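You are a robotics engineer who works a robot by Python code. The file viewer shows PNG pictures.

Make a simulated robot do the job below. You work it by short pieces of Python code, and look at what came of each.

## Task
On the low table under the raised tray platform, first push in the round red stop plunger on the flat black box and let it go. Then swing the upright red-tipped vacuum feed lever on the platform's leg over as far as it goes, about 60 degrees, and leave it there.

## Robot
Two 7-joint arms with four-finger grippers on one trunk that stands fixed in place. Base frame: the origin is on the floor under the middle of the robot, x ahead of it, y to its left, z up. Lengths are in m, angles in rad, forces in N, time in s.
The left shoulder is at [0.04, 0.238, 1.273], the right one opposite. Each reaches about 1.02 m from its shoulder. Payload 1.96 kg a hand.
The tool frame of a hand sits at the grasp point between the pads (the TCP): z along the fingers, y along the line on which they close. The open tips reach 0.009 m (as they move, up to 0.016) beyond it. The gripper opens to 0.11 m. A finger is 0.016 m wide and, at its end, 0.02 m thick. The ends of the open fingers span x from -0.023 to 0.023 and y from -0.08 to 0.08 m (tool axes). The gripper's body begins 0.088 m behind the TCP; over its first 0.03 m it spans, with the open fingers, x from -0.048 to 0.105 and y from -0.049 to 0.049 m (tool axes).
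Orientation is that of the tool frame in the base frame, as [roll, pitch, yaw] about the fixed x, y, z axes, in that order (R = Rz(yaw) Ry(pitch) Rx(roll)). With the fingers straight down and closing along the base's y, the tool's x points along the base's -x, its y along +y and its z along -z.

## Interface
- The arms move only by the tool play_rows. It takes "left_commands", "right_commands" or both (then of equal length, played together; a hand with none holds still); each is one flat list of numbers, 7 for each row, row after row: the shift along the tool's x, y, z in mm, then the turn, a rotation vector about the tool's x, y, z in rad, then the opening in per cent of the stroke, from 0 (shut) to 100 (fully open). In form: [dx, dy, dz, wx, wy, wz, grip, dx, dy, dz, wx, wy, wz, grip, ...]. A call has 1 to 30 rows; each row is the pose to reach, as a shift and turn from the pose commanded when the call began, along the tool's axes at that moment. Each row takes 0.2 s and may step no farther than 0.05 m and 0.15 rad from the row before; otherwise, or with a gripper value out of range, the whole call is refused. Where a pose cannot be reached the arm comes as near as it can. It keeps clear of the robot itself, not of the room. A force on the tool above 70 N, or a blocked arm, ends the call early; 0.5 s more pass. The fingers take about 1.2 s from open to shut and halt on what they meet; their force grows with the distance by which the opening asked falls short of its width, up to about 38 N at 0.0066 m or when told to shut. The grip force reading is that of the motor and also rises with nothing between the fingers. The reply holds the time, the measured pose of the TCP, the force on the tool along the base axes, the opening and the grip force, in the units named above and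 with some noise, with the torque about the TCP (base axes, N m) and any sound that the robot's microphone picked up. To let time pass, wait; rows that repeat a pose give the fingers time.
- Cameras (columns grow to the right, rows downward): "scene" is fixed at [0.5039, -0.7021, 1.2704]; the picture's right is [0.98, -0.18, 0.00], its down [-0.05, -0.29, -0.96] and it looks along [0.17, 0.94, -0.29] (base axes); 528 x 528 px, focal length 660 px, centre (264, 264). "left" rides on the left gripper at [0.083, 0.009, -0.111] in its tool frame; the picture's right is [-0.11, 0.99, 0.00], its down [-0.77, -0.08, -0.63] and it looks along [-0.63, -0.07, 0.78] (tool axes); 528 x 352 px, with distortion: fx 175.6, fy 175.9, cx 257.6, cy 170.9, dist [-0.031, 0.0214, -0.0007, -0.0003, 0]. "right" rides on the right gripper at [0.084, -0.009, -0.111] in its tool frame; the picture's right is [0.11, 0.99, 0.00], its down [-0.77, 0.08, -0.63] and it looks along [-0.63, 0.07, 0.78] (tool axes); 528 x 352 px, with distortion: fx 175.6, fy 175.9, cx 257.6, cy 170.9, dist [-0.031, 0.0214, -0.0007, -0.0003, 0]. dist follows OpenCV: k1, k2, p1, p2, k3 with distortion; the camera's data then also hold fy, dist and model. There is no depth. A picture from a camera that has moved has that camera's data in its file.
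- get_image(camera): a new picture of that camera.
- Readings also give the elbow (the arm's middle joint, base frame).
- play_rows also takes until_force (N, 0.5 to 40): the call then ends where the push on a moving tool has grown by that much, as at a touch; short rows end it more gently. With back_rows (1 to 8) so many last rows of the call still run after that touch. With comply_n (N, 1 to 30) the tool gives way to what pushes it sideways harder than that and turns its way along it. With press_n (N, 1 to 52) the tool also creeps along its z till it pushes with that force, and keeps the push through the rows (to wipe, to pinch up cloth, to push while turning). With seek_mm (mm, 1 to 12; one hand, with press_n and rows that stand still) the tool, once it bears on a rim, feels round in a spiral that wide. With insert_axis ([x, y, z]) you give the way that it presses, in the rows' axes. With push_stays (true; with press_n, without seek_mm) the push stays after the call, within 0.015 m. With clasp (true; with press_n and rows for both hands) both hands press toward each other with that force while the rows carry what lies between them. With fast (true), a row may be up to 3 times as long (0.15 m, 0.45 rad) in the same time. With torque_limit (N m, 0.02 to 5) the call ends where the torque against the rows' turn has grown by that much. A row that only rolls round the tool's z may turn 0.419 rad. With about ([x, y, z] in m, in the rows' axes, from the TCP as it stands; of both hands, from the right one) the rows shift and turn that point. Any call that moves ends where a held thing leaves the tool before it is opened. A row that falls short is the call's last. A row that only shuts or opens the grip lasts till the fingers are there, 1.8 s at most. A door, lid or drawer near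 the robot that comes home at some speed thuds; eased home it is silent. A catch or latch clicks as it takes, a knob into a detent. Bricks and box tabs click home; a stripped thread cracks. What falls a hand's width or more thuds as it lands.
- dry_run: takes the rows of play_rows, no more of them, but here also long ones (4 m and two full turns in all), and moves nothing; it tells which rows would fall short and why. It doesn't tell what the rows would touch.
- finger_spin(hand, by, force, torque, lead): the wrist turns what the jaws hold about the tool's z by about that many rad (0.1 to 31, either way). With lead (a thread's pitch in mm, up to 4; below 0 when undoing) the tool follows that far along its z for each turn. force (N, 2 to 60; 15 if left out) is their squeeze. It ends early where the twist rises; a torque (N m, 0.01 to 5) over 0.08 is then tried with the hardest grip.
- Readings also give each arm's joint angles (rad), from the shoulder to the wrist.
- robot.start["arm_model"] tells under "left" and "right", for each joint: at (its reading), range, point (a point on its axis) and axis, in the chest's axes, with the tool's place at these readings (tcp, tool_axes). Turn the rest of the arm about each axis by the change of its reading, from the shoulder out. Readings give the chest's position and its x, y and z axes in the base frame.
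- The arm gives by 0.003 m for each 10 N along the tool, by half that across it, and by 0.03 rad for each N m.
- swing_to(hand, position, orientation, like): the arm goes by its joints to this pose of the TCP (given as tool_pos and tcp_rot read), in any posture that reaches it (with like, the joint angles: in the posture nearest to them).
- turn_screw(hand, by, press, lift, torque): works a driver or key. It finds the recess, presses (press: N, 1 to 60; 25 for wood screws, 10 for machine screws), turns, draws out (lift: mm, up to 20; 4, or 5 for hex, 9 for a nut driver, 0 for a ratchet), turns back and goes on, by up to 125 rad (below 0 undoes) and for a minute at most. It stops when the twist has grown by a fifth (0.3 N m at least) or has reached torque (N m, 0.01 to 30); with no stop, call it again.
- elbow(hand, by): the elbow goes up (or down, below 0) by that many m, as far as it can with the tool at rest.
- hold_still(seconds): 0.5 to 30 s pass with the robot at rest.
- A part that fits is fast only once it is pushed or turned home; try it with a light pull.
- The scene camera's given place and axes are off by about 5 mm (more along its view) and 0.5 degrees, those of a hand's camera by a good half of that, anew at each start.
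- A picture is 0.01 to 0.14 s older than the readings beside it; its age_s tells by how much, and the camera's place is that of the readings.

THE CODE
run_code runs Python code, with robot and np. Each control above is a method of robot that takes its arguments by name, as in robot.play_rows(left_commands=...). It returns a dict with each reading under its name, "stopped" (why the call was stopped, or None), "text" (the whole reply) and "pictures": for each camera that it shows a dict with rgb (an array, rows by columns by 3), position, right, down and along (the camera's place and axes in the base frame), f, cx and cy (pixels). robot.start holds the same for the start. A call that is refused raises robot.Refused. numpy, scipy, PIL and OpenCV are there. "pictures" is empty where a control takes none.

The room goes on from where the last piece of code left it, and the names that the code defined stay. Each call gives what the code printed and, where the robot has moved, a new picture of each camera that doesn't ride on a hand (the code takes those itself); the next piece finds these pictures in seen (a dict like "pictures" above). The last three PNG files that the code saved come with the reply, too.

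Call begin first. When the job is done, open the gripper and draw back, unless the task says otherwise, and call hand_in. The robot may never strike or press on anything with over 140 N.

Request:
begin()

```text
The code runs in /workdir/runs/start0.
time: 0.0
left_tool_pos: [0.4912, 0.1918, 1.17]
left_tcp_rot: [-3.139, 0.001, -3.072]
left_contact_force: [0.5, -0.2, 0.7]
left_wrist_torque: [-0.01, -0.01, -0.03]
left_gripper_width: 0.1101
left_gripper_force: 0.1
left_joint angles: [1.841, 0.749, -1.571, 2.054, -1.976, 2.011, -2.426]
left_elbow: [0.3729, 0.5159, 1.3672]
right_tool_pos: [0.428, -0.1221, 1.2087]
right_tcp_rot: [-3.141, 0.001, -3.075]
right_contact_force: [-0.1, 0.7, -0.2]
right_wrist_torque: [0.02, -0.02, 0.01]
right_gripper_width: 0.1102
right_gripper_force: 0.0
right_joint angles: [1.737, 0.585, -1.278, 2.161, -2.054, 2.271, -2.393]
right_elbow: [0.4192, -0.4556, 1.3482]
chest position: [-0.0004, -0.0003, 1.2728]
chest axes: [[1.0, 0.0, 0.0], [0.0, 1.0, 0.0], [0.0, 0.0, 1.0]]
at 0 s; pictures: scene
```

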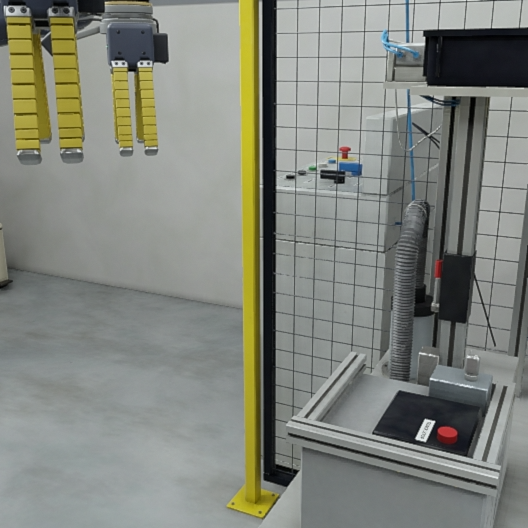

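```python
import numpy as np, cv2
from PIL import Image
print(robot.start.keys())
print(robot.start['arm_model'])
def save(p,name,sc=2,crop=None):
    a=p['rgb']
    if crop: a=a[crop[1]:crop[3],crop[0]:crop[2]]
    Image.fromarray(a).resize((int(a.shape[1]*sc),int(a.shape[0]*sc)),Image.LANCZOS).save(name)
S0=robot.start['pictures']['scene']
save(S0,'s.png',4,(280,220,528,528))
L=robot.get_image(camera='left');R=robot.get_image(camera='right')
print(L.keys())
pl=L['pictures']['left'];pr=R['pictures']['right']
print({k:v for k,v in pl.items() if k!='rgb'})
print({k:v for k,v in S0.items() if k!='rgb'})
save(pl,'l.png');save(pr,'r.png')
```

```text
dict_keys(['stopped', 'text', 'time', 'left_tool_pos', 'left_tcp_rot', 'left_contact_force', 'left_wrist_torque', 'left_gripper_width', 'left_gripper_force', 'left_joint angles', 'left_elbow', 'right_tool_pos', 'right_tcp_rot', 'right_contact_force', 'right_wrist_torque', 'right_gripper_width', 'right_gripper_force', 'right_joint angles', 'right_elbow', 'chest position', 'chest axes', 'pictures', 'arm_model'])
{'left': {'at': [1.84167, 0.74822, -1.5708, 2.05355, -1.97589, 2.01062, -2.42636], 'range': [[-1.15192, 2.96706], [-0.40143, 2.56563], [-2.56563, 2.56563], [0.03491, 2.51327], [-2.86234, 2.86234], [-2.86234, 2.86234], [-3.00197, 3.00197]], 'point': [[0.04, 0.1611, 0.0], [0.04, 0.2383, 0.0], [0.1338, 0.3286, 0.026], [0.3742, 0.5151, 0.0928], [0.4327, 0.4177, 0.109], [0.4918, 0.1923, 0.1254], [0.4918, 0.1923, 0.0704]], 'axis': [[0.0, -1.0, 0.0], [-0.2675, 0.0, 0.9636], [-0.7062, -0.6803, -0.1961], [0.2675, 0.0, -0.9636], [-0.2527, 0.965, -0.0701], [0.5223, 0.6914, 0.4992], [0.0004, 0.0012, 1.0]], 'slides': [False, False, False, False, False, False, False], 'tcp': [0.4917, 0.1921, -0.1024], 'tool_axes': [[-0.9977, -0.068, 0.0004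], [-0.068, 0.9977, -0.0011], [-0.0004, -0.0012, -1.0]]}, 'right': {'at': [1.73678, 0.58538, -1.2781, 2.16002, -2.05495, 2.26998, -2.39285], 'range': [[-1.15192, 2.96706], [-0.40143, 2.56563], [-2.56563, 2.56563], [0.03491, 2.51327], [-2.86234, 2.86234], [-2.86234, 2.86234], [-3.00197, 3.00197]], 'point': [[0.04, -0.1611, 0.0], [0.04, -0.2383, 0.0], [0.1491, -0.3117, 0.0183], [0.4194, -0.4564, 0.0733], [0.4439, -0.3503, 0.1095], [0.4292, -0.1236, 0.1638], [0.4292, -0.1236, 0.1088]], 'axis': [[0.0, -1.0, 0.0], [0.1653, 0.0, -0.9862], [0.822, -0.5525, 0.1378], [-0.3155, -0.2405, 0.9179], [-0.0627, 0.9705, 0.2327], [-0.6299, 0.5945, -0.4998], [-0.0003, 0.0003, -1.0]], 'slides': [False, False, False, False, False, False, False], 'tcp': [0.4292, -0.1235, -0.064], 'tool_axes': [[-0.9979, -0.0655, 0.0003], [-0.0655, 0.9979, 0.0003], [-0.0003, 0.0003, -1.0]]}}
dict_keys(['stopped', 'text', 'taken', 'pictures'])
{'position': array([0.4085, 0.1943, 1.28  ]), 'right': array([ 0.0376,  0.9993, -0.0016]), 'down': array([ 0.7757, -0.0282,  0.6305]), 'along': array([ 0.63  , -0.0249, -0.7762]), 'f': 175.6, 'cx': 257.6, 'cy': 170.9, 'fy': 175.9, 'dist': array([-0.031 ,  0.0214, -0.0007, -0.0003,  0.    ]), 'model': 'radial', 'age_s': 0.026}
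{'position': array([ 0.5039, -0.7021,  1.2704]), 'right': array([ 0.9839, -0.1789,  0.    ]), 'down': array([-0.0524, -0.288 , -0.9562]), 'along': array([ 0.171 ,  0.9408, -0.2927]), 'f': 659.9, 'cx': 264.0, 'cy': 264.0, 'age_s': 0.026}
at 0 s; pictures: s.png, l.png, r.png
```

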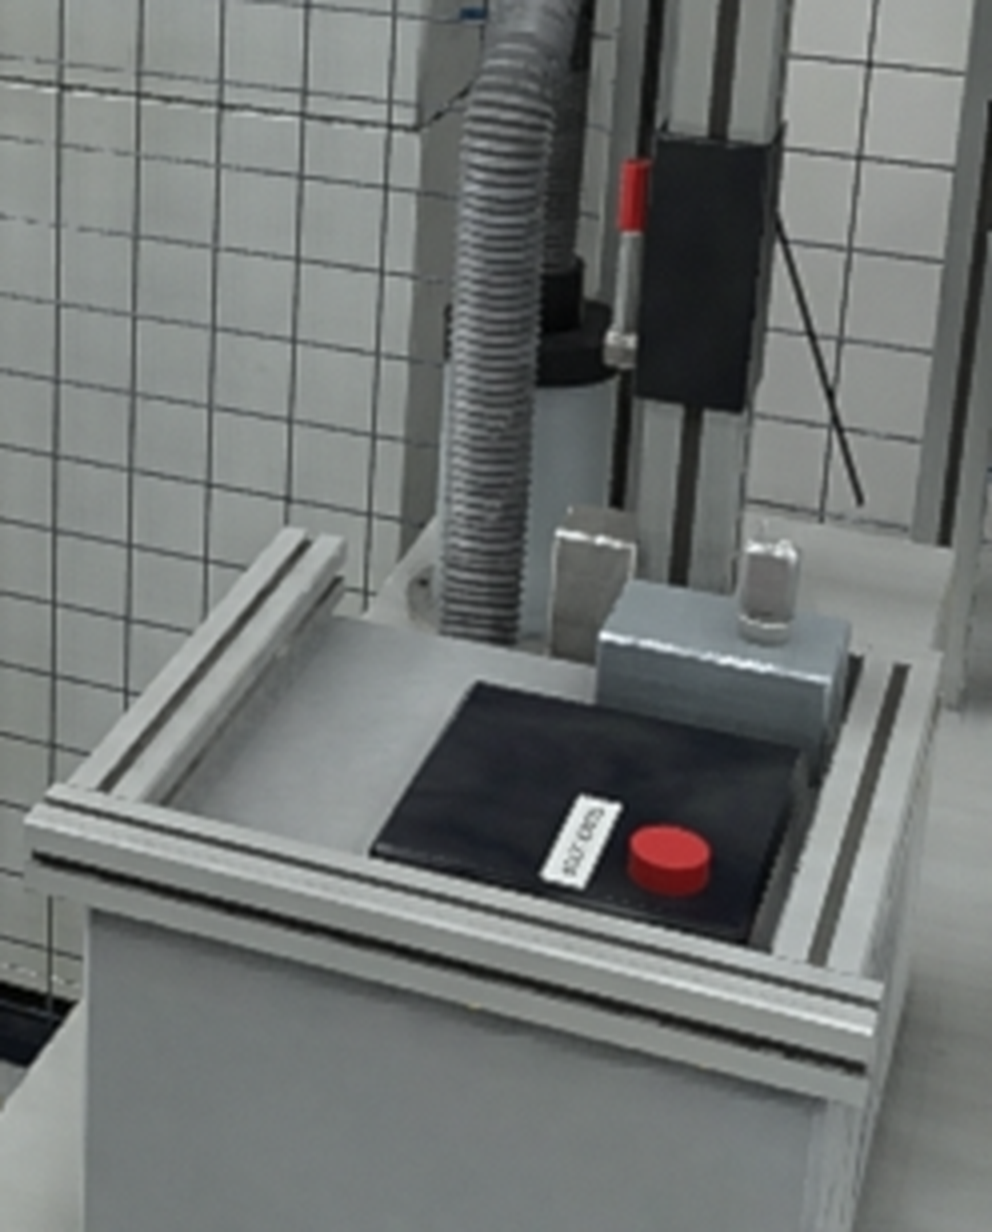

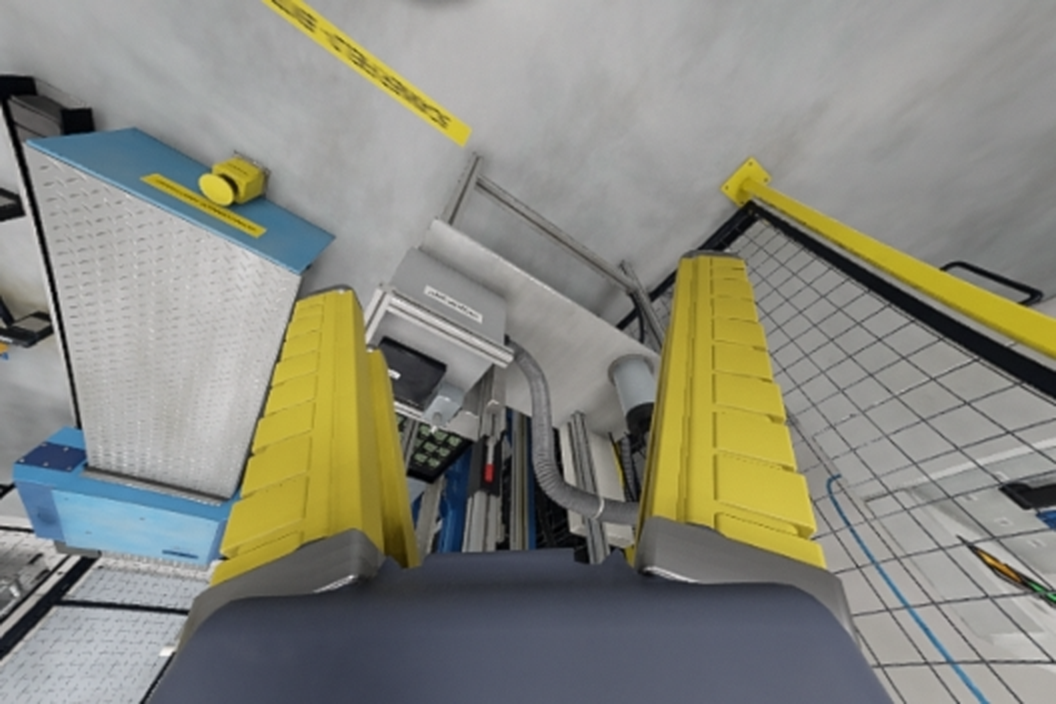

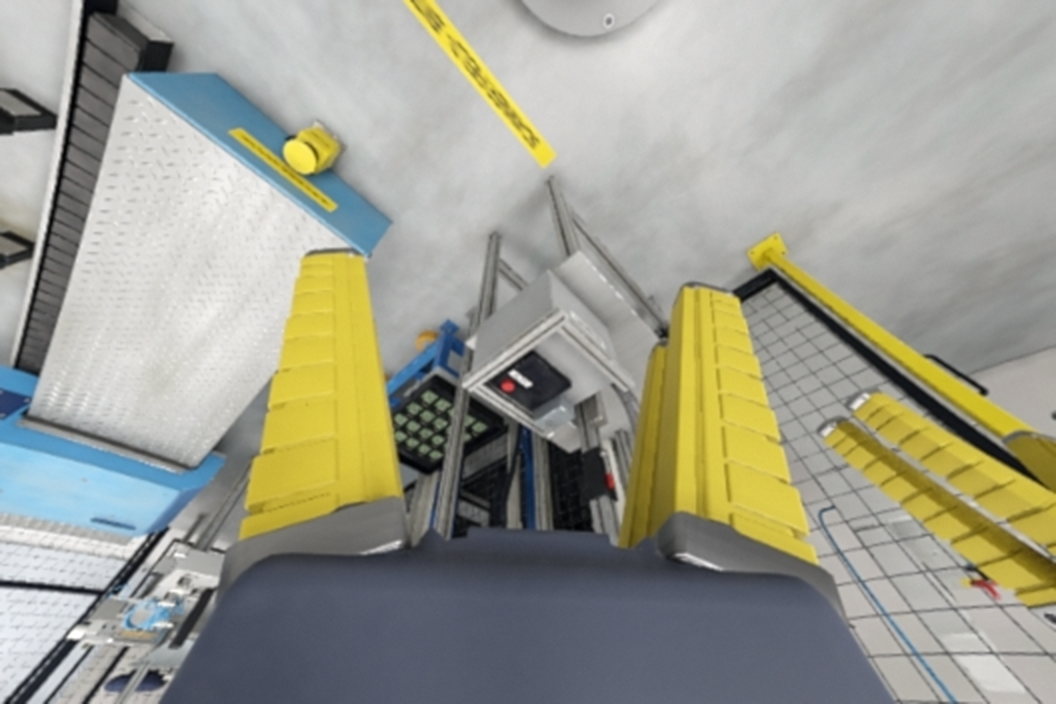

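```python
from scipy.spatial.transform import Rotation as Rot
def ray(p,u,v):
    if 'dist' in p:
        K=np.array([[p['f'],0,p['cx']],[0,p['fy'],p['cy']],[0,0,1]])
        x,y=cv2.undistortPoints(np.array([[[u,v]]],float),K,np.array(p['dist'],float))[0,0]
    else: x,y=(u-p['cx'])/p['f'],(v-p['cy'])/p['f']
    d=x*np.array(p['right'])+y*np.array(p['down'])+np.array(p['along'])
    return np.array(p['position'],float),d/np.linalg.norm(d)
def proj(p,X):
    d=np.array(X)-np.array(p['position'])
    c=np.array([d@p['right'],d@p['down'],d@p['along']])
    if 'dist' in p:
        K=np.array([[p['f'],0,p['cx']],[0,p['fy'],p['cy']],[0,0,1]])
        return cv2.projectPoints(c[None],np.zeros(3),np.zeros(3),K,np.array(p['dist'],float))[0][0,0]
    return np.array([p['cx']+p['f']*c[0]/c[2],p['cy']+p['f']*c[1]/c[2]])
def tri(*obs):
    A=np.zeros((3,3));b=np.zeros(3);rs=[]
    for p,u,v in obs:
        o,d=ray(p,u,v);M=np.eye(3)-np.outer(d,d);A+=M;b+=M@o;rs.append((o,M))
    X=np.linalg.solve(A,b)
    return X.round(4),[round(float(np.linalg.norm(M@(X-o))),4) for o,M in rs]
def onz(p,u,v,z):
    o,d=ray(p,u,v);return (o+d*(z-o[2])/d[2]).round(4)
print('plunger',tri((S0,447.3,432.5),(pr,254,193)))
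print('lever red',tri((S0,438.3,269),(pr,305.5,240.5),(pl,245,236)))
print('corner',tri((S0,288,423),(pr,284,155.5),(pl,192,146)))
save(pr,'r.png',6,(210,120,340,280));save(pl,'l.png',6,(170,120,330,290))
save(S0,'s.png',4,(340,0,528,260))
```

```text
plunger (array([ 0.8372, -0.0651,  0.8489]), [0.004, 0.004])
lever red (array([0.907 , 0.1369, 0.986 ]), [0.003, 0.0026, 0.0012])
corner (array([6.570e-01, 2.000e-04, 8.456e-01]), [0.0045, 0.0095, 0.0057])
at 0 s; pictures: r.png, l.png, s.png
```

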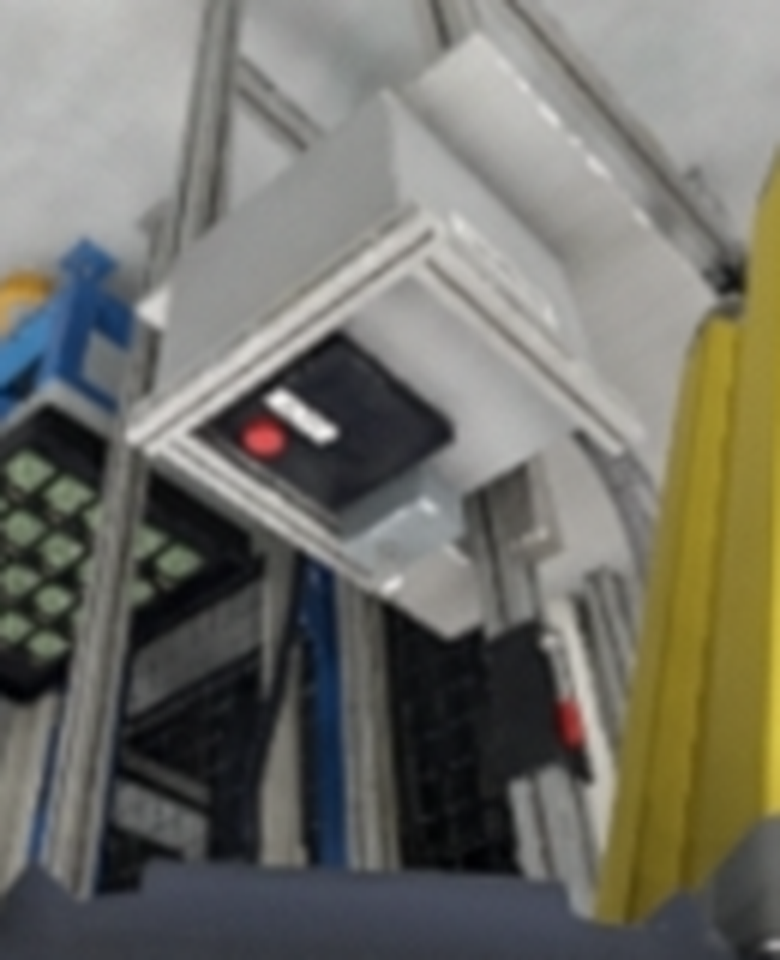

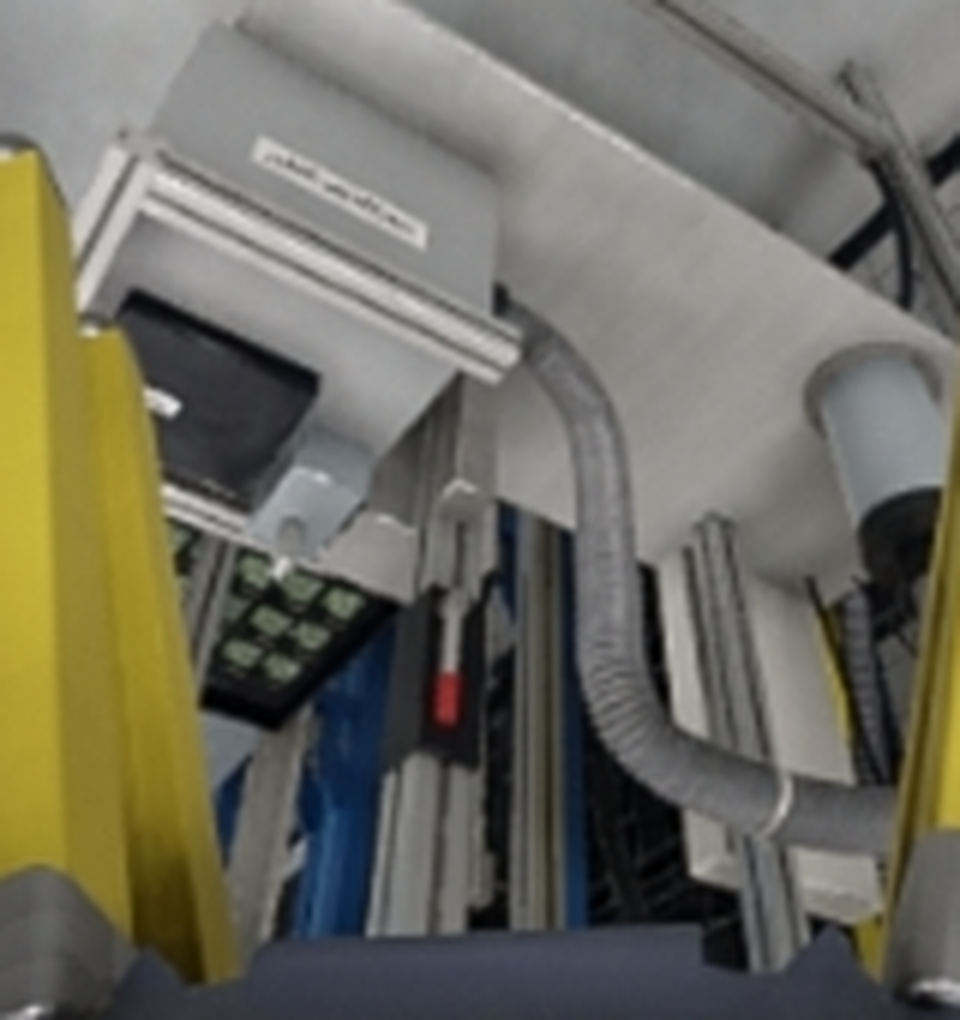

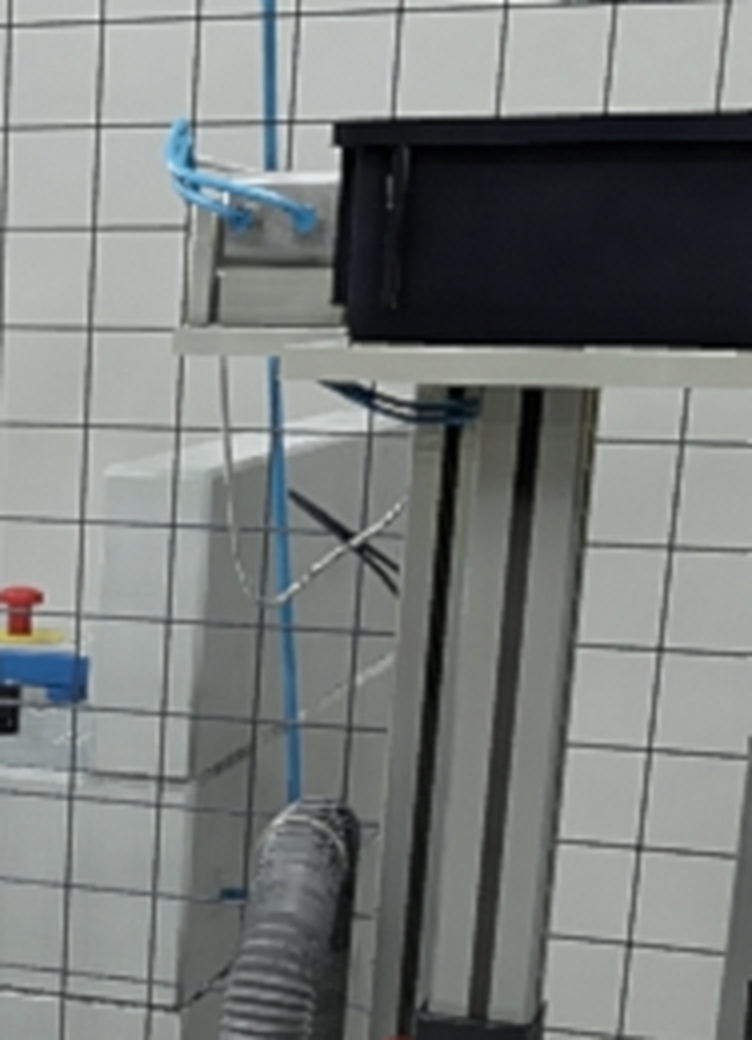

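```python
state={}
def upd(r):
    for k,v in r.items():
        if k not in('pictures','text'): state[k]=v
    return r
upd(robot.start)
def pose(h):
    return np.array(state[h+'_tool_pos'],float),Rot.from_euler('xyz',state[h+'_tcp_rot']).as_matrix()
cmd={h:pose(h) for h in('left','right')}
grip={'left':100,'right':100}
def mkR(z,xhint):
    z=np.array(z,float);z/=np.linalg.norm(z)
    x=np.array(xhint,float);x-=z*(x@z);x/=np.linalg.norm(x)
    return np.column_stack([x,np.cross(z,x),z])
def rows_for(h,wps,g=None,step=0.03,rstep=0.12,base=None):
    p0,R0=base if base is not None else cmd[h]
    g=grip[h] if g is None else g
    rows=[];pp,Rp=p0,R0
    for p,R in wps:
        p=np.array(p,float);R=Rp if R is None else R
        rv=Rot.from_matrix(Rp.T@R).as_rotvec()
        n=max(1,int(np.ceil(max(np.linalg.norm(p-pp)/step,np.linalg.norm(rv)/rstep)-1e-9)))
        for i in range(1,n+1):
            pi=pp+(p-pp)*i/n;Ri=Rp@Rot.from_rotvec(rv*i/n).as_matrix()
            rows.append(list(R0.T@(pi-p0)*1000)+list(Rot.from_matrix(R0.T@Ri).as_rotvec())+[g])
        pp,Rp=p,R
    return rows,(pp,Rp)
def flat(rows): return [float(x) for r in rows for x in r]
def show(h,r):
    print(h,'stopped:',r['stopped'],'| t',r['time'],'pos',r[h+'_tool_pos'],'rot',r[h+'_tcp_rot'],'F',r[h+'_contact_force'],'T',r[h+'_wrist_torque'],'w',r[h+'_gripper_width'],'elbow',r[h+'_elbow'],'q',r[h+'_joint angles'])
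    for l in r['text'].split('\n'):
        if not l.startswith(('left_','right_','chest','time')): print('  >',l)
def move(h,p,R=None,g=None,step=0.03,rstep=0.12,wps=None,**kw):
    rows,end=rows_for(h,wps or [(p,R)],g,step,rstep)
    r=upd(robot.play_rows(**{h+'_commands':flat(rows)},**kw))
    if g is not None: grip[h]=g
    pm,Rm=pose(h)
    if r['stopped'] or np.linalg.norm(pm-end[0])>0.006: cmd[h]=(pm,Rm);print('  (cmd reset to measured)')
    else: cmd[h]=end
    show(h,r);return r
def dry(h,wps,g=None):
    rows,end=rows_for(h,wps,g,step=10,rstep=10)
    print(robot.dry_run(**{h+'_commands':flat(rows)})['text'])
def pic(h,name=None,sc=2,flip=False):
    p=robot.get_image(camera=h)['pictures'][h]
    if name: save(p,name,sc)
    return p
def zdir(tilt,yaw):
    t,y=np.radians([tilt,yaw]);return np.array([np.sin(t)*np.cos(y),np.sin(t)*np.sin(y),-np.cos(t)])
Rl=mkR(zdir(50,0),[-1,0,0]);Rr=mkR(zdir(50,20),[-np.cos(.35),-np.sin(.35),0])
dry('left',[([0.53,0.22,1.15],Rl)]);dry('right',[([0.52,-0.2,1.15],Rr)])
```

```text
every row is in reach
every row is in reach
at 0 s; pictures: scene
```

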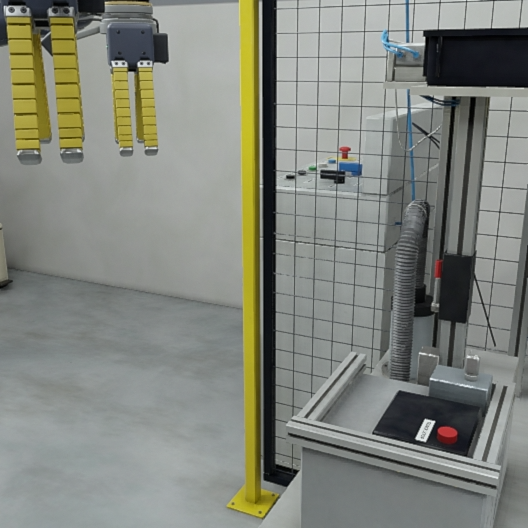

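```python
move('left',[0.53,0.22,1.15],Rl);move('right',[0.52,-0.2,1.15],Rr)
pl1=pic('left');pr1=pic('right')
def saveflip(p,name,sc=2):
    a=p['rgb'][::-1,::-1];Image.fromarray(a).resize((int(a.shape[1]*sc),int(a.shape[0]*sc)),Image.LANCZOS).save(name)
save(pl1,'l.png',2.5);save(pr1,'r.png',2.5)
```

```text
left stopped: None | t 2.5 pos [0.5318, 0.2196, 1.1513] rot [3.139, 0.857, 3.138] F [-0.1, 0.4, -0.4] T [0.03, -0.03, -0.01] w 0.1101 elbow [0.3312, 0.5526, 1.3887] q [1.988, 0.855, -1.979, 2.512, -2.862, 1.691, -1.873]
  > left joints allow a turn about the tool's z of: [1.571, -4.887]
right stopped: None | t 4.6 pos [0.5232, -0.2005, 1.149] rot [3.139, 0.869, -2.795] F [0.3, 0.3, -0.5] T [0.0, 0.01, -0.01] w 0.1102 elbow [0.2998, -0.5961, 1.2471] q [1.433, 1.012, -1.314, 2.51, -2.773, 1.607, -2.438]
  > right joints allow a turn about the tool's z of: [5.585, -1.396]
at 5 s; pictures: scene, l.png, r.png
```

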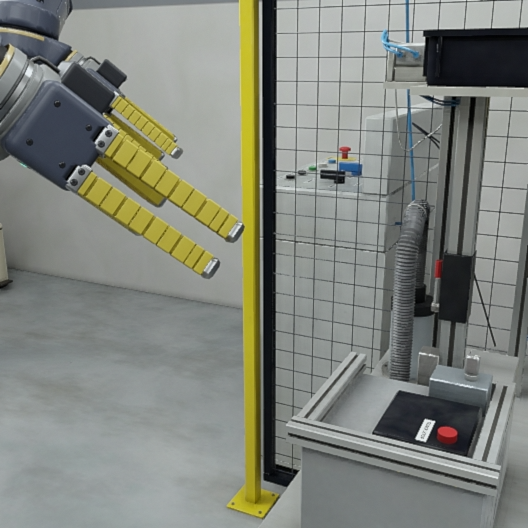

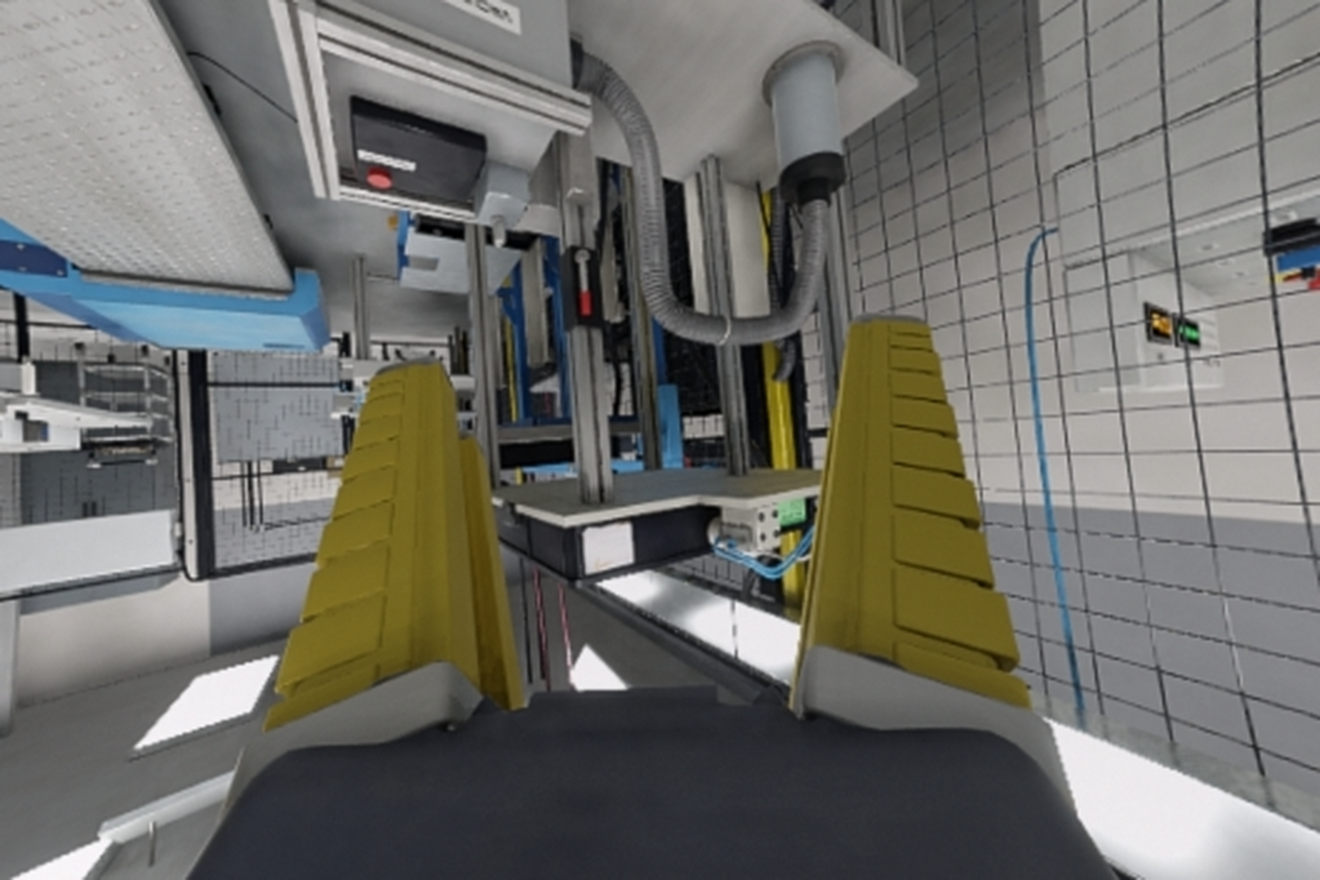

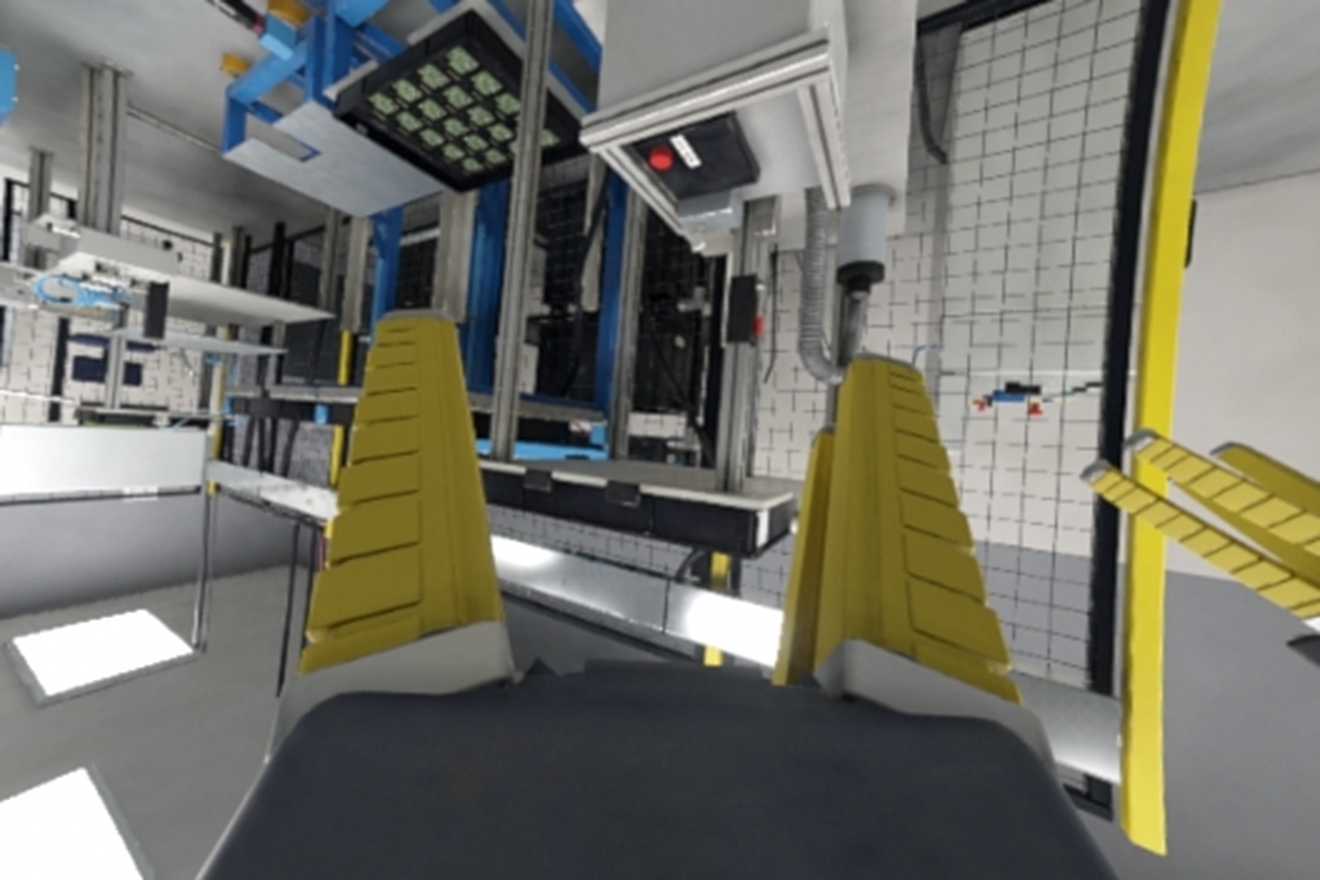

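```python
k=2.5
def P(p,u,v,k=2.5,o=(0,0)): return (p,u/k-0.5+o[0],v/k-0.5+o[1])
print('plat corner',tri(P(pl1,565,522),P(pr1,755,506),(S0,409.5,90)))
print('plunger',tri(P(pl1,379,180),P(pr1,660,160),(S0,447,433)))
print('lever top',tri(P(pl1,586,315),P(pr1,758,335),P(S0,634,160,4,(280,220))))
print('lever red bottom',tri(P(pl1,585,292),P(pr1,758,316),P(S0,631,232,4,(280,220))))
print('hub',tri(P(pl1,583,257),P(S0,620,350,4,(280,220))))
for nm,uv in dict(c1=(48,790),c2=(882,985),c3=(940,655),c4=(290,528),c5=(345,540)).items():
    print(nm,onz(*P(S0,*uv,4,(280,220)),0.85))
print('plat edge',onz(*P(pr1,480,462),1.225),onz(*P(pr1,620,480),1.225),onz(*P(pl1,700,497),1.225),onz(*P(pl1,515,505),1.225))
save(pl1,'l.png',7,(180,40,320,170));save(pr1,'r.png',7,(220,10,360,160))
```

```text
plat corner (array([0.8401, 0.1043, 1.2333]), [0.0027, 0.0051, 0.0056])
plunger (array([ 0.8357, -0.0697,  0.8506]), [0.0021, 0.0019, 0.0038])
lever top (array([0.9054, 0.1331, 0.9999]), [0.0012, 0.0023, 0.0035])
lever red bottom (array([0.9071, 0.1334, 0.9721]), [0.0019, 0.0027, 0.0043])
hub (array([0.9063, 0.1348, 0.9294]), [0.0018, 0.0018])
c1 [0.6672 0.0061 0.85  ]
c2 [ 0.8681 -0.1353  0.85  ]
c3 [0.9871 0.0392 0.85  ]
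c4 [0.7998 0.1786 0.85  ]
c5 [0.8169 0.1645 0.85  ]
plat edge [ 1.2389 -0.2046  1.225 ] [ 1.0292 -0.0122  1.225 ] [0.912  0.2496 1.225 ] [0.969  0.0048 1.225 ]
at 5 s; pictures: l.png, r.png
```

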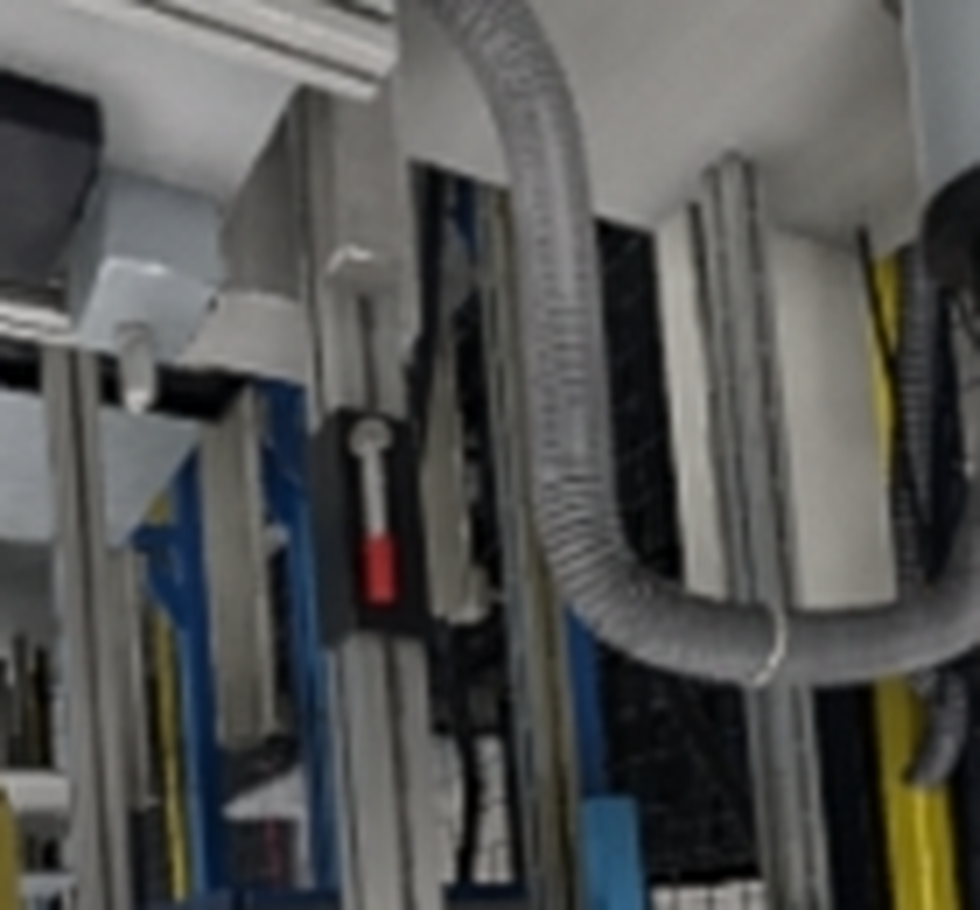

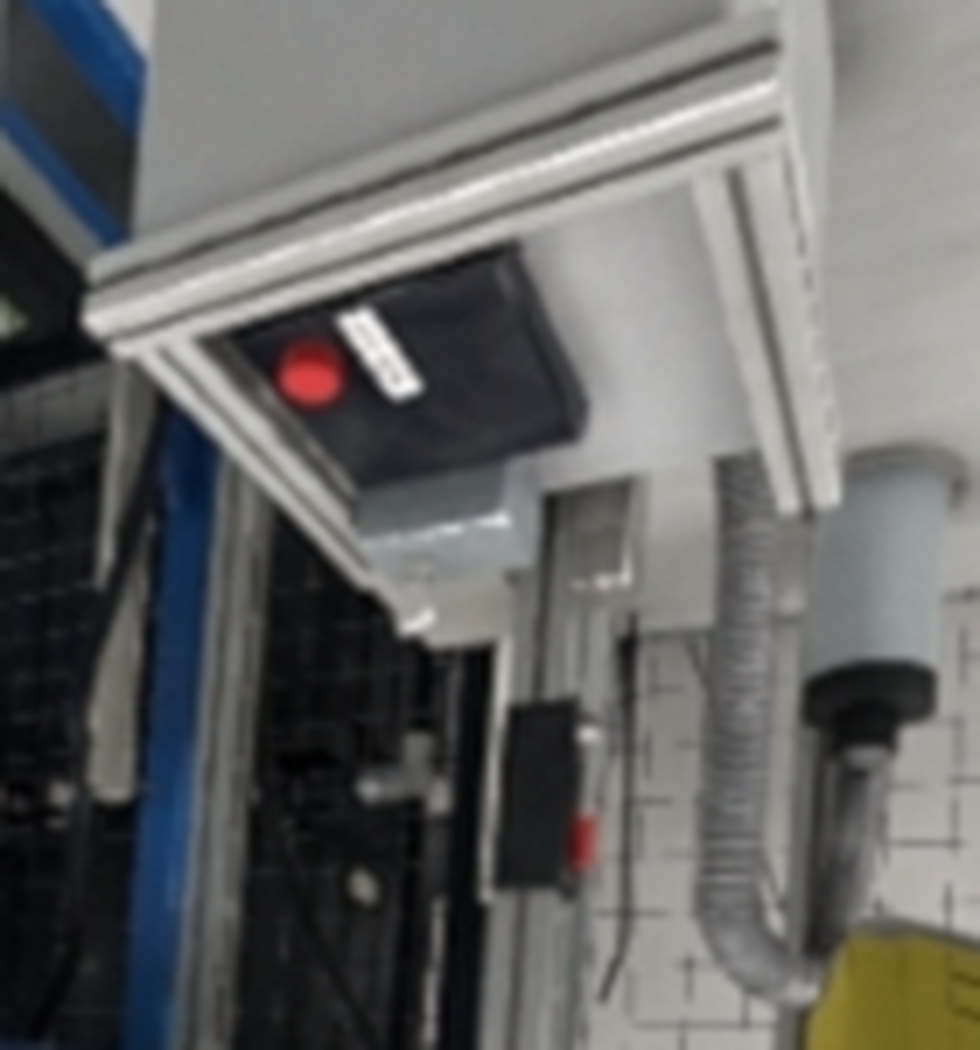

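```python
p,R=cmd['right']
move('right',p,R,g=0)
R2=mkR(zdir(45,10),[1,0,1])
Rmid=R@Rot.from_rotvec([0,0,np.pi/2]).as_matrix()
wps=[(p+[0.02,0.02,-0.02],Rmid),([0.58,-0.15,1.08],R2)]
dry('right',wps)
move('right',None,wps=wps,rstep=0.13)
pr2=pic('right','r.png',2.5)
```

```text
right stopped: None | t 6.4 pos [0.5232, -0.2002, 1.149] rot [3.139, 0.869, -2.795] F [-0.5, -0.2, -0.5] T [-0.01, 0.03, -0.01] w 0.0 elbow [0.2998, -0.5961, 1.2471] q [1.433, 1.012, -1.314, 2.512, -2.775, 1.607, -2.438]
  > right joints allow a turn about the tool's z of: [5.585, -1.396]
right hand would fall short: row 2 (row 2: joint 3, 7 at its end (1 is at the shoulder); short by 0.021 m and 1.309 rad; another posture of the arm reaches the last pose)
  (cmd reset to measured)
right stopped: None | t 10.1 pos [0.5496, -0.1775, 1.1197] rot [2.304, -0.276, 1.632] F [-0.6, -0.1, 0.0] T [0.02, 0.01, 0.03] w 0.0 elbow [0.3368, -0.5586, 1.3539] q [1.885, 0.88, -1.986, 2.445, -2.866, 1.346, -0.031]
  > right hand out of reach, approached as far as the arm can: row 17 (row 17: joint 5 at its end (1 is at the shoulder); short by 0.007 m and 0.122 rad)
  > right joints allow a turn about the tool's z of: [3.316, -2.967]
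at 10 s; pictures: scene, r.png
```

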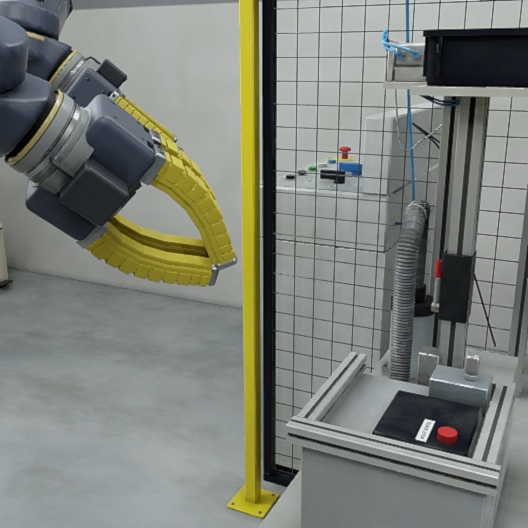

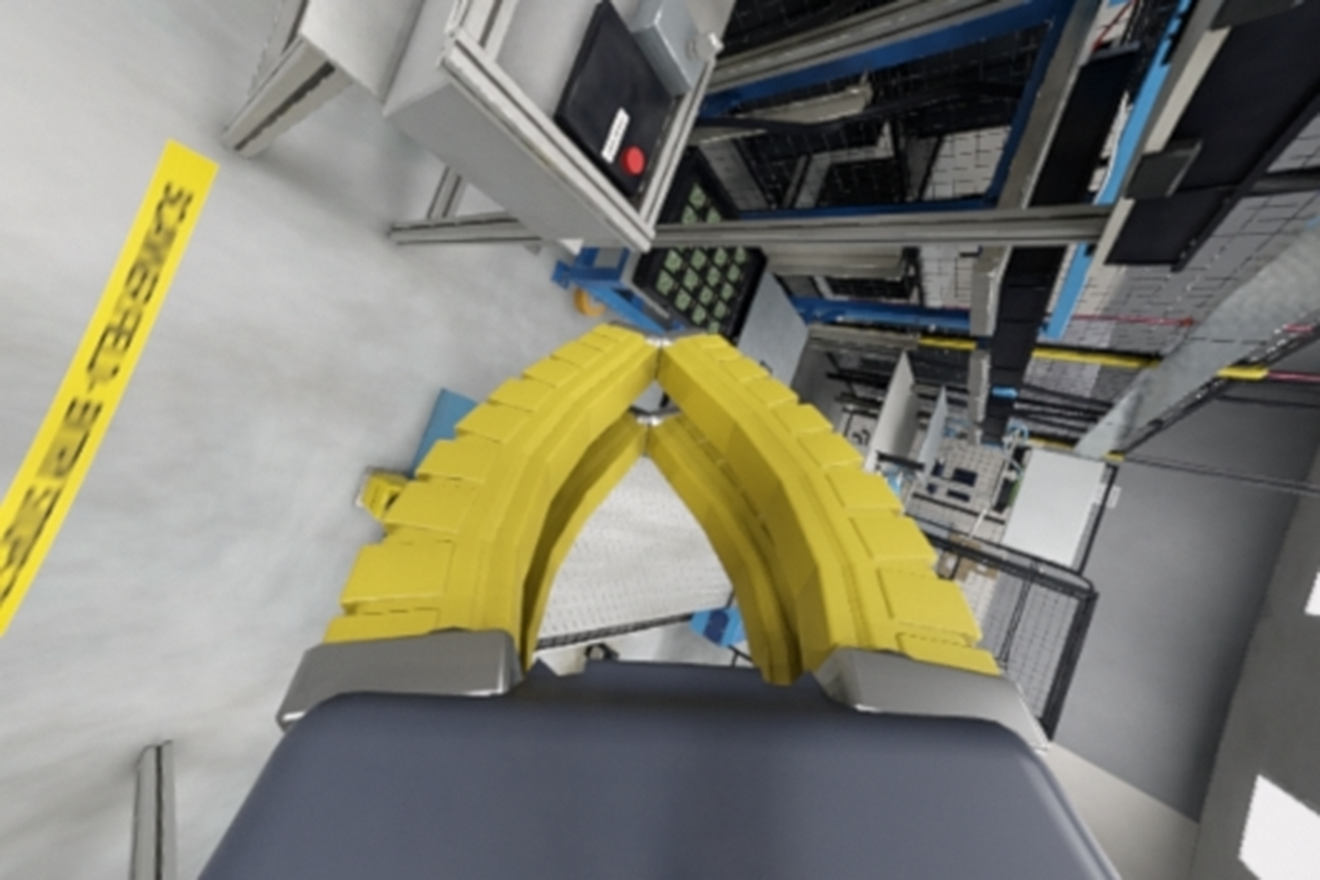

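```python
from scipy.optimize import least_squares
AM=robot.start['arm_model'];CH=np.array([0,0,1.2728])
def fk(h,q,full=False):
    m=AM[h];Rc=np.eye(3);t=np.zeros(3);pts=[]
    for i in range(7):
        a=np.array(m['axis'][i]);a=a/np.linalg.norm(a);pt=np.array(m['point'][i])
        pts.append(Rc@pt+t+CH)
        Ri=Rot.from_rotvec(a*(q[i]-m['at'][i])).as_matrix()
        t=Rc@(pt-Ri@pt)+t;Rc=Rc@Ri
    p=Rc@np.array(m['tcp'])+t+CH;R=Rc@np.array(m['tool_axes']).T
    return (p,R,np.array(pts)) if full else (p,R)
for h in('left','right'):
    p,R=fk(h,state[h+'_joint angles']);pm,Rm=pose(h);print(p-pm,Rot.from_matrix(R.T@Rm).as_rotvec())
def ik(h,p,R,q0,w=0.003):
    rg=np.array(AM[h]['range']);mid=rg.mean(1);hw=(rg[:,1]-rg[:,0])/2
    def f(q):
        pp,RR=fk(h,q)
        return np.r_[(pp-p)*3,Rot.from_matrix(RR.T@R).as_rotvec(),w*((q-mid)/hw)**3]
    s=least_squares(f,np.clip(q0,rg[:,0]+1e-3,rg[:,1]-1e-3),bounds=(rg[:,0],rg[:,1]),max_nfev=80)
    r=f(s.x);return s.x,np.linalg.norm(r[:3])/3,np.linalg.norm(r[3:6])
def iks(h,p,R,n=8,seed=0):
    rs=np.random.RandomState(seed);rg=np.array(AM[h]['range']);out=[]
    for i in range(n):
        q0=np.array(state[h+'_joint angles']) if i==0 else rg[:,0]+(rg[:,1]-rg[:,0])*(0.15+0.7*rs.rand(7))
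        q,e,er=ik(h,np.array(p),R,q0,0.02)
        if e<0.002 and er<0.01 and not any(np.abs(q-o).max()<0.2 for o in out):
            out.append(q);pts=fk(h,q,True)[2];print('  ',q.round(2),'elbow',pts[3].round(2),'wrist',pts[5].round(2))
    if not out: print('   none')
    return out
for tilt,yaw in((25,10),(35,10),(35,35)):
    print(tilt,yaw);z=zdir(tilt,yaw)
    iks('right',[0.84,-0.07,0.86],mkR(z,[0,0,1]))
```

```text
[-1.39081302e-03 -3.09975646e-04  4.92726744e-05] [-0.00265616  0.00184144 -0.00086323]
[ 0.00030511 -0.00114469 -0.00010725] [ 0.00186468  0.00076439 -0.00108241]
25 10
   [ 1.37  0.14 -1.8   0.8  -2.09  1.03  0.37] elbow [ 0.47 -0.27  1.18] wrist [ 0.75 -0.09  1.07]
   [ 0.93 -0.25  0.08  0.8   2.5   1.55 -0.52] elbow [ 0.4  -0.13  1.04] wrist [ 0.75 -0.09  1.07]
   [ 1.2   0.14 -1.34  0.8   1.31 -1.25 -2.25] elbow [ 0.46 -0.27  1.12] wrist [ 0.75 -0.09  1.07]
35 10
   [ 1.37  0.21 -1.87  1.   -2.31  0.86  0.73] elbow [ 0.47 -0.3   1.18] wrist [ 0.71 -0.09  1.05]
   [ 0.8  -0.21 -0.03  1.    2.63  1.42 -0.44] elbow [ 0.37 -0.15  1.  ] wrist [ 0.71 -0.09  1.05]
   [ 1.18  0.23 -1.41  1.    1.1  -1.1  -2.08] elbow [ 0.45 -0.31  1.11] wrist [ 0.71 -0.09  1.05]
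35 35
   [ 1.29  0.27 -1.67  0.92 -1.95  0.78 -0.1 ] elbow [ 0.46 -0.32  1.15] wrist [ 0.73 -0.14  1.05]
   [ 1.58  0.11 -2.52  0.92  2.52 -0.31  3.  ] elbow [ 0.48 -0.27  1.25] wrist [ 0.73 -0.15  1.05]
   [ 0.86 -0.24  0.24  0.92  0.47 -1.5   2.9 ] elbow [ 0.39 -0.14  1.02] wrist [ 0.73 -0.15  1.05]
   [ 1.19  0.27 -1.4   0.92  1.45 -0.92 -2.84] elbow [ 0.45 -0.32  1.12] wrist [ 0.73 -0.14  1.05]
at 10 s; pictures: none, as the robot has not moved
```

```python
def dry2(h,wps,g=None,step=0.03,rstep=0.12):
    rows,end=rows_for(h,wps,g,step,rstep)
    t=robot.dry_run(**{h+'_commands':flat(rows)})['text'];print(len(rows),'rows:',t);return 'every row is in reach' in t
Rp=mkR(zdir(30,10),[0,0,1])
wps=[([0.66,-0.13,1.05],mkR(zdir(30,10),[0.3,-0.5,0.5])),([0.77,-0.085,0.96],Rp)]
if dry2('right',wps):
    move('right',None,wps=wps)
    pr3=pic('right','r.png',2.5)
```

```text
27 rows: every row is in reach
right stopped: None | t 16.0 pos [0.7688, -0.0854, 0.9603] rot [3.141, -0.517, 0.178] F [0.7, -0.5, -0.7] T [0.0, 0.01, 0.0] w 0.0 elbow [0.4589, -0.3796, 1.2149] q [1.442, 0.396, -1.669, 1.419, -2.464, 1.288, 0.641]
  > right joints allow a turn about the tool's z of: [2.618, -4.189]
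at 16 s; pictures: scene, r.png
```

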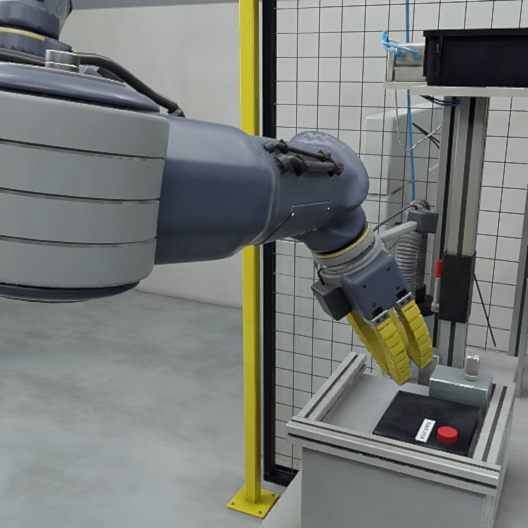

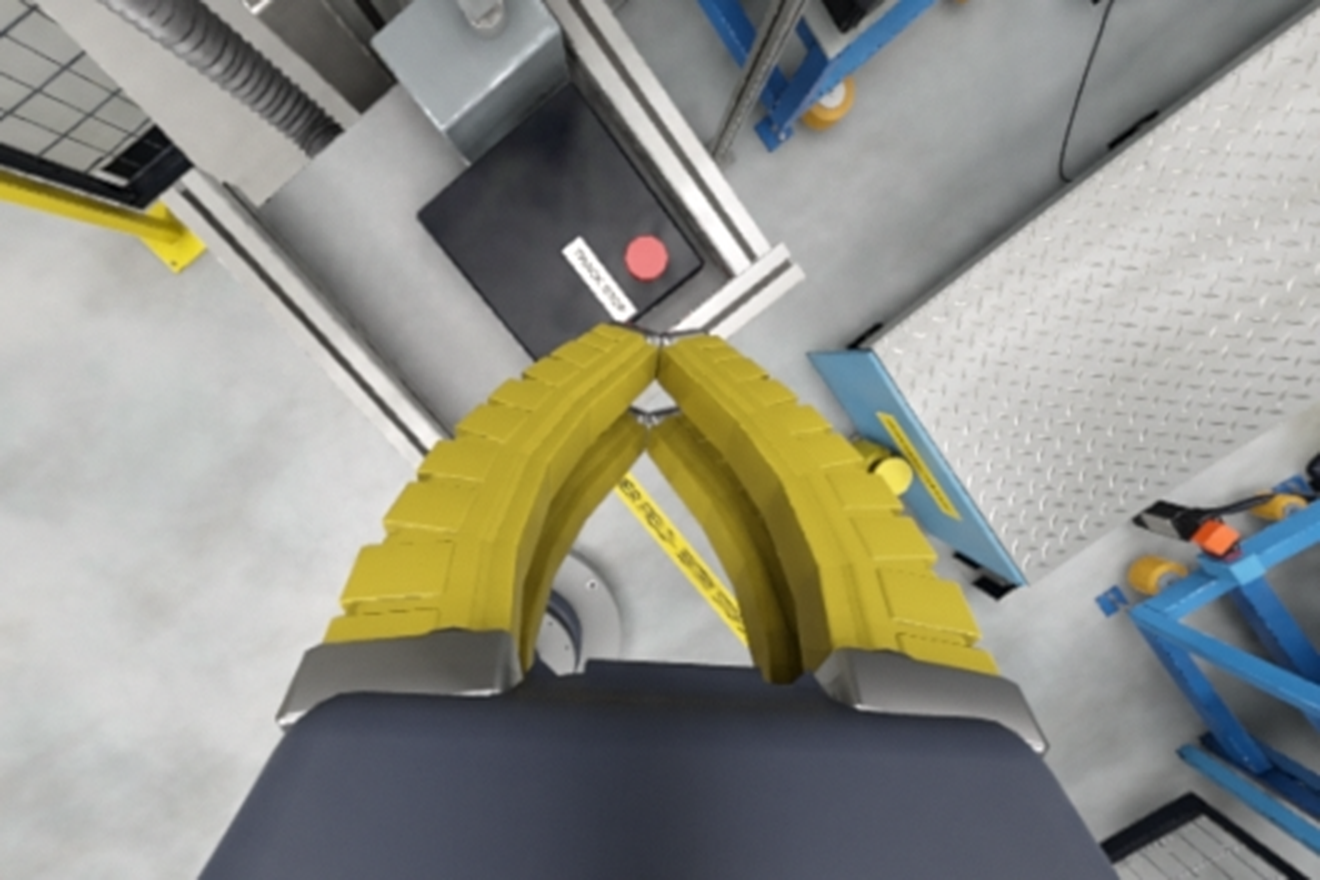

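```python
def redblobs(p,minA=6):
    a=p['rgb'].astype(int);m=((a[...,0]-np.maximum(a[...,1],a[...,2]))>55)&(np.abs(a[...,1]-a[...,2])<35)
    n,lab,st,c=cv2.connectedComponentsWithStats(m.astype(np.uint8))
    return [(c[i].round(1),st[i]) for i in range(1,n) if st[i,4]>=minA]
print(redblobs(pr3),redblobs(pr2),redblobs(seen['scene']))
S3=seen['scene'];pose3=pose('right')
move('right',[0.825,-0.05,0.91],Rp)
pr4=pic('right','r.png',2.5);S4=pic('scene');pose4=pose('right')
print(redblobs(pr4))
save(S4,'s.png',6,(370,330,520,480))
```

```text
[(array([258.1, 102.7]), array([250,  94,  17,  18, 235], dtype=int32)), (array([485.2, 214.7]), array([477, 208,  18,  14,  52], dtype=int32))] [(array([253.,  64.]), array([249,  59,   9,  11,  75], dtype=int32))] [(array([437.6, 268.1]), array([435, 260,   6,  17,  86], dtype=int32)), (array([446.8, 434.1]), array([438, 426,  20,  17, 272], dtype=int32))]
right stopped: None | t 17.0 pos [0.8244, -0.0504, 0.9103] rot [3.141, -0.518, 0.174] F [-0.2, -0.6, 0.1] T [-0.01, -0.01, 0.01] w 0.0 elbow [0.4675, -0.3016, 1.1794] q [1.36, 0.216, -1.637, 1.051, -2.396, 1.162, 0.511]
  > right joints allow a turn about the tool's z of: [2.793, -3.665]
[(array([502.2, 228.8]), array([492, 222,  20,  14,  53], dtype=int32))]
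at 17 s; pictures: scene, r.png, s.png
```

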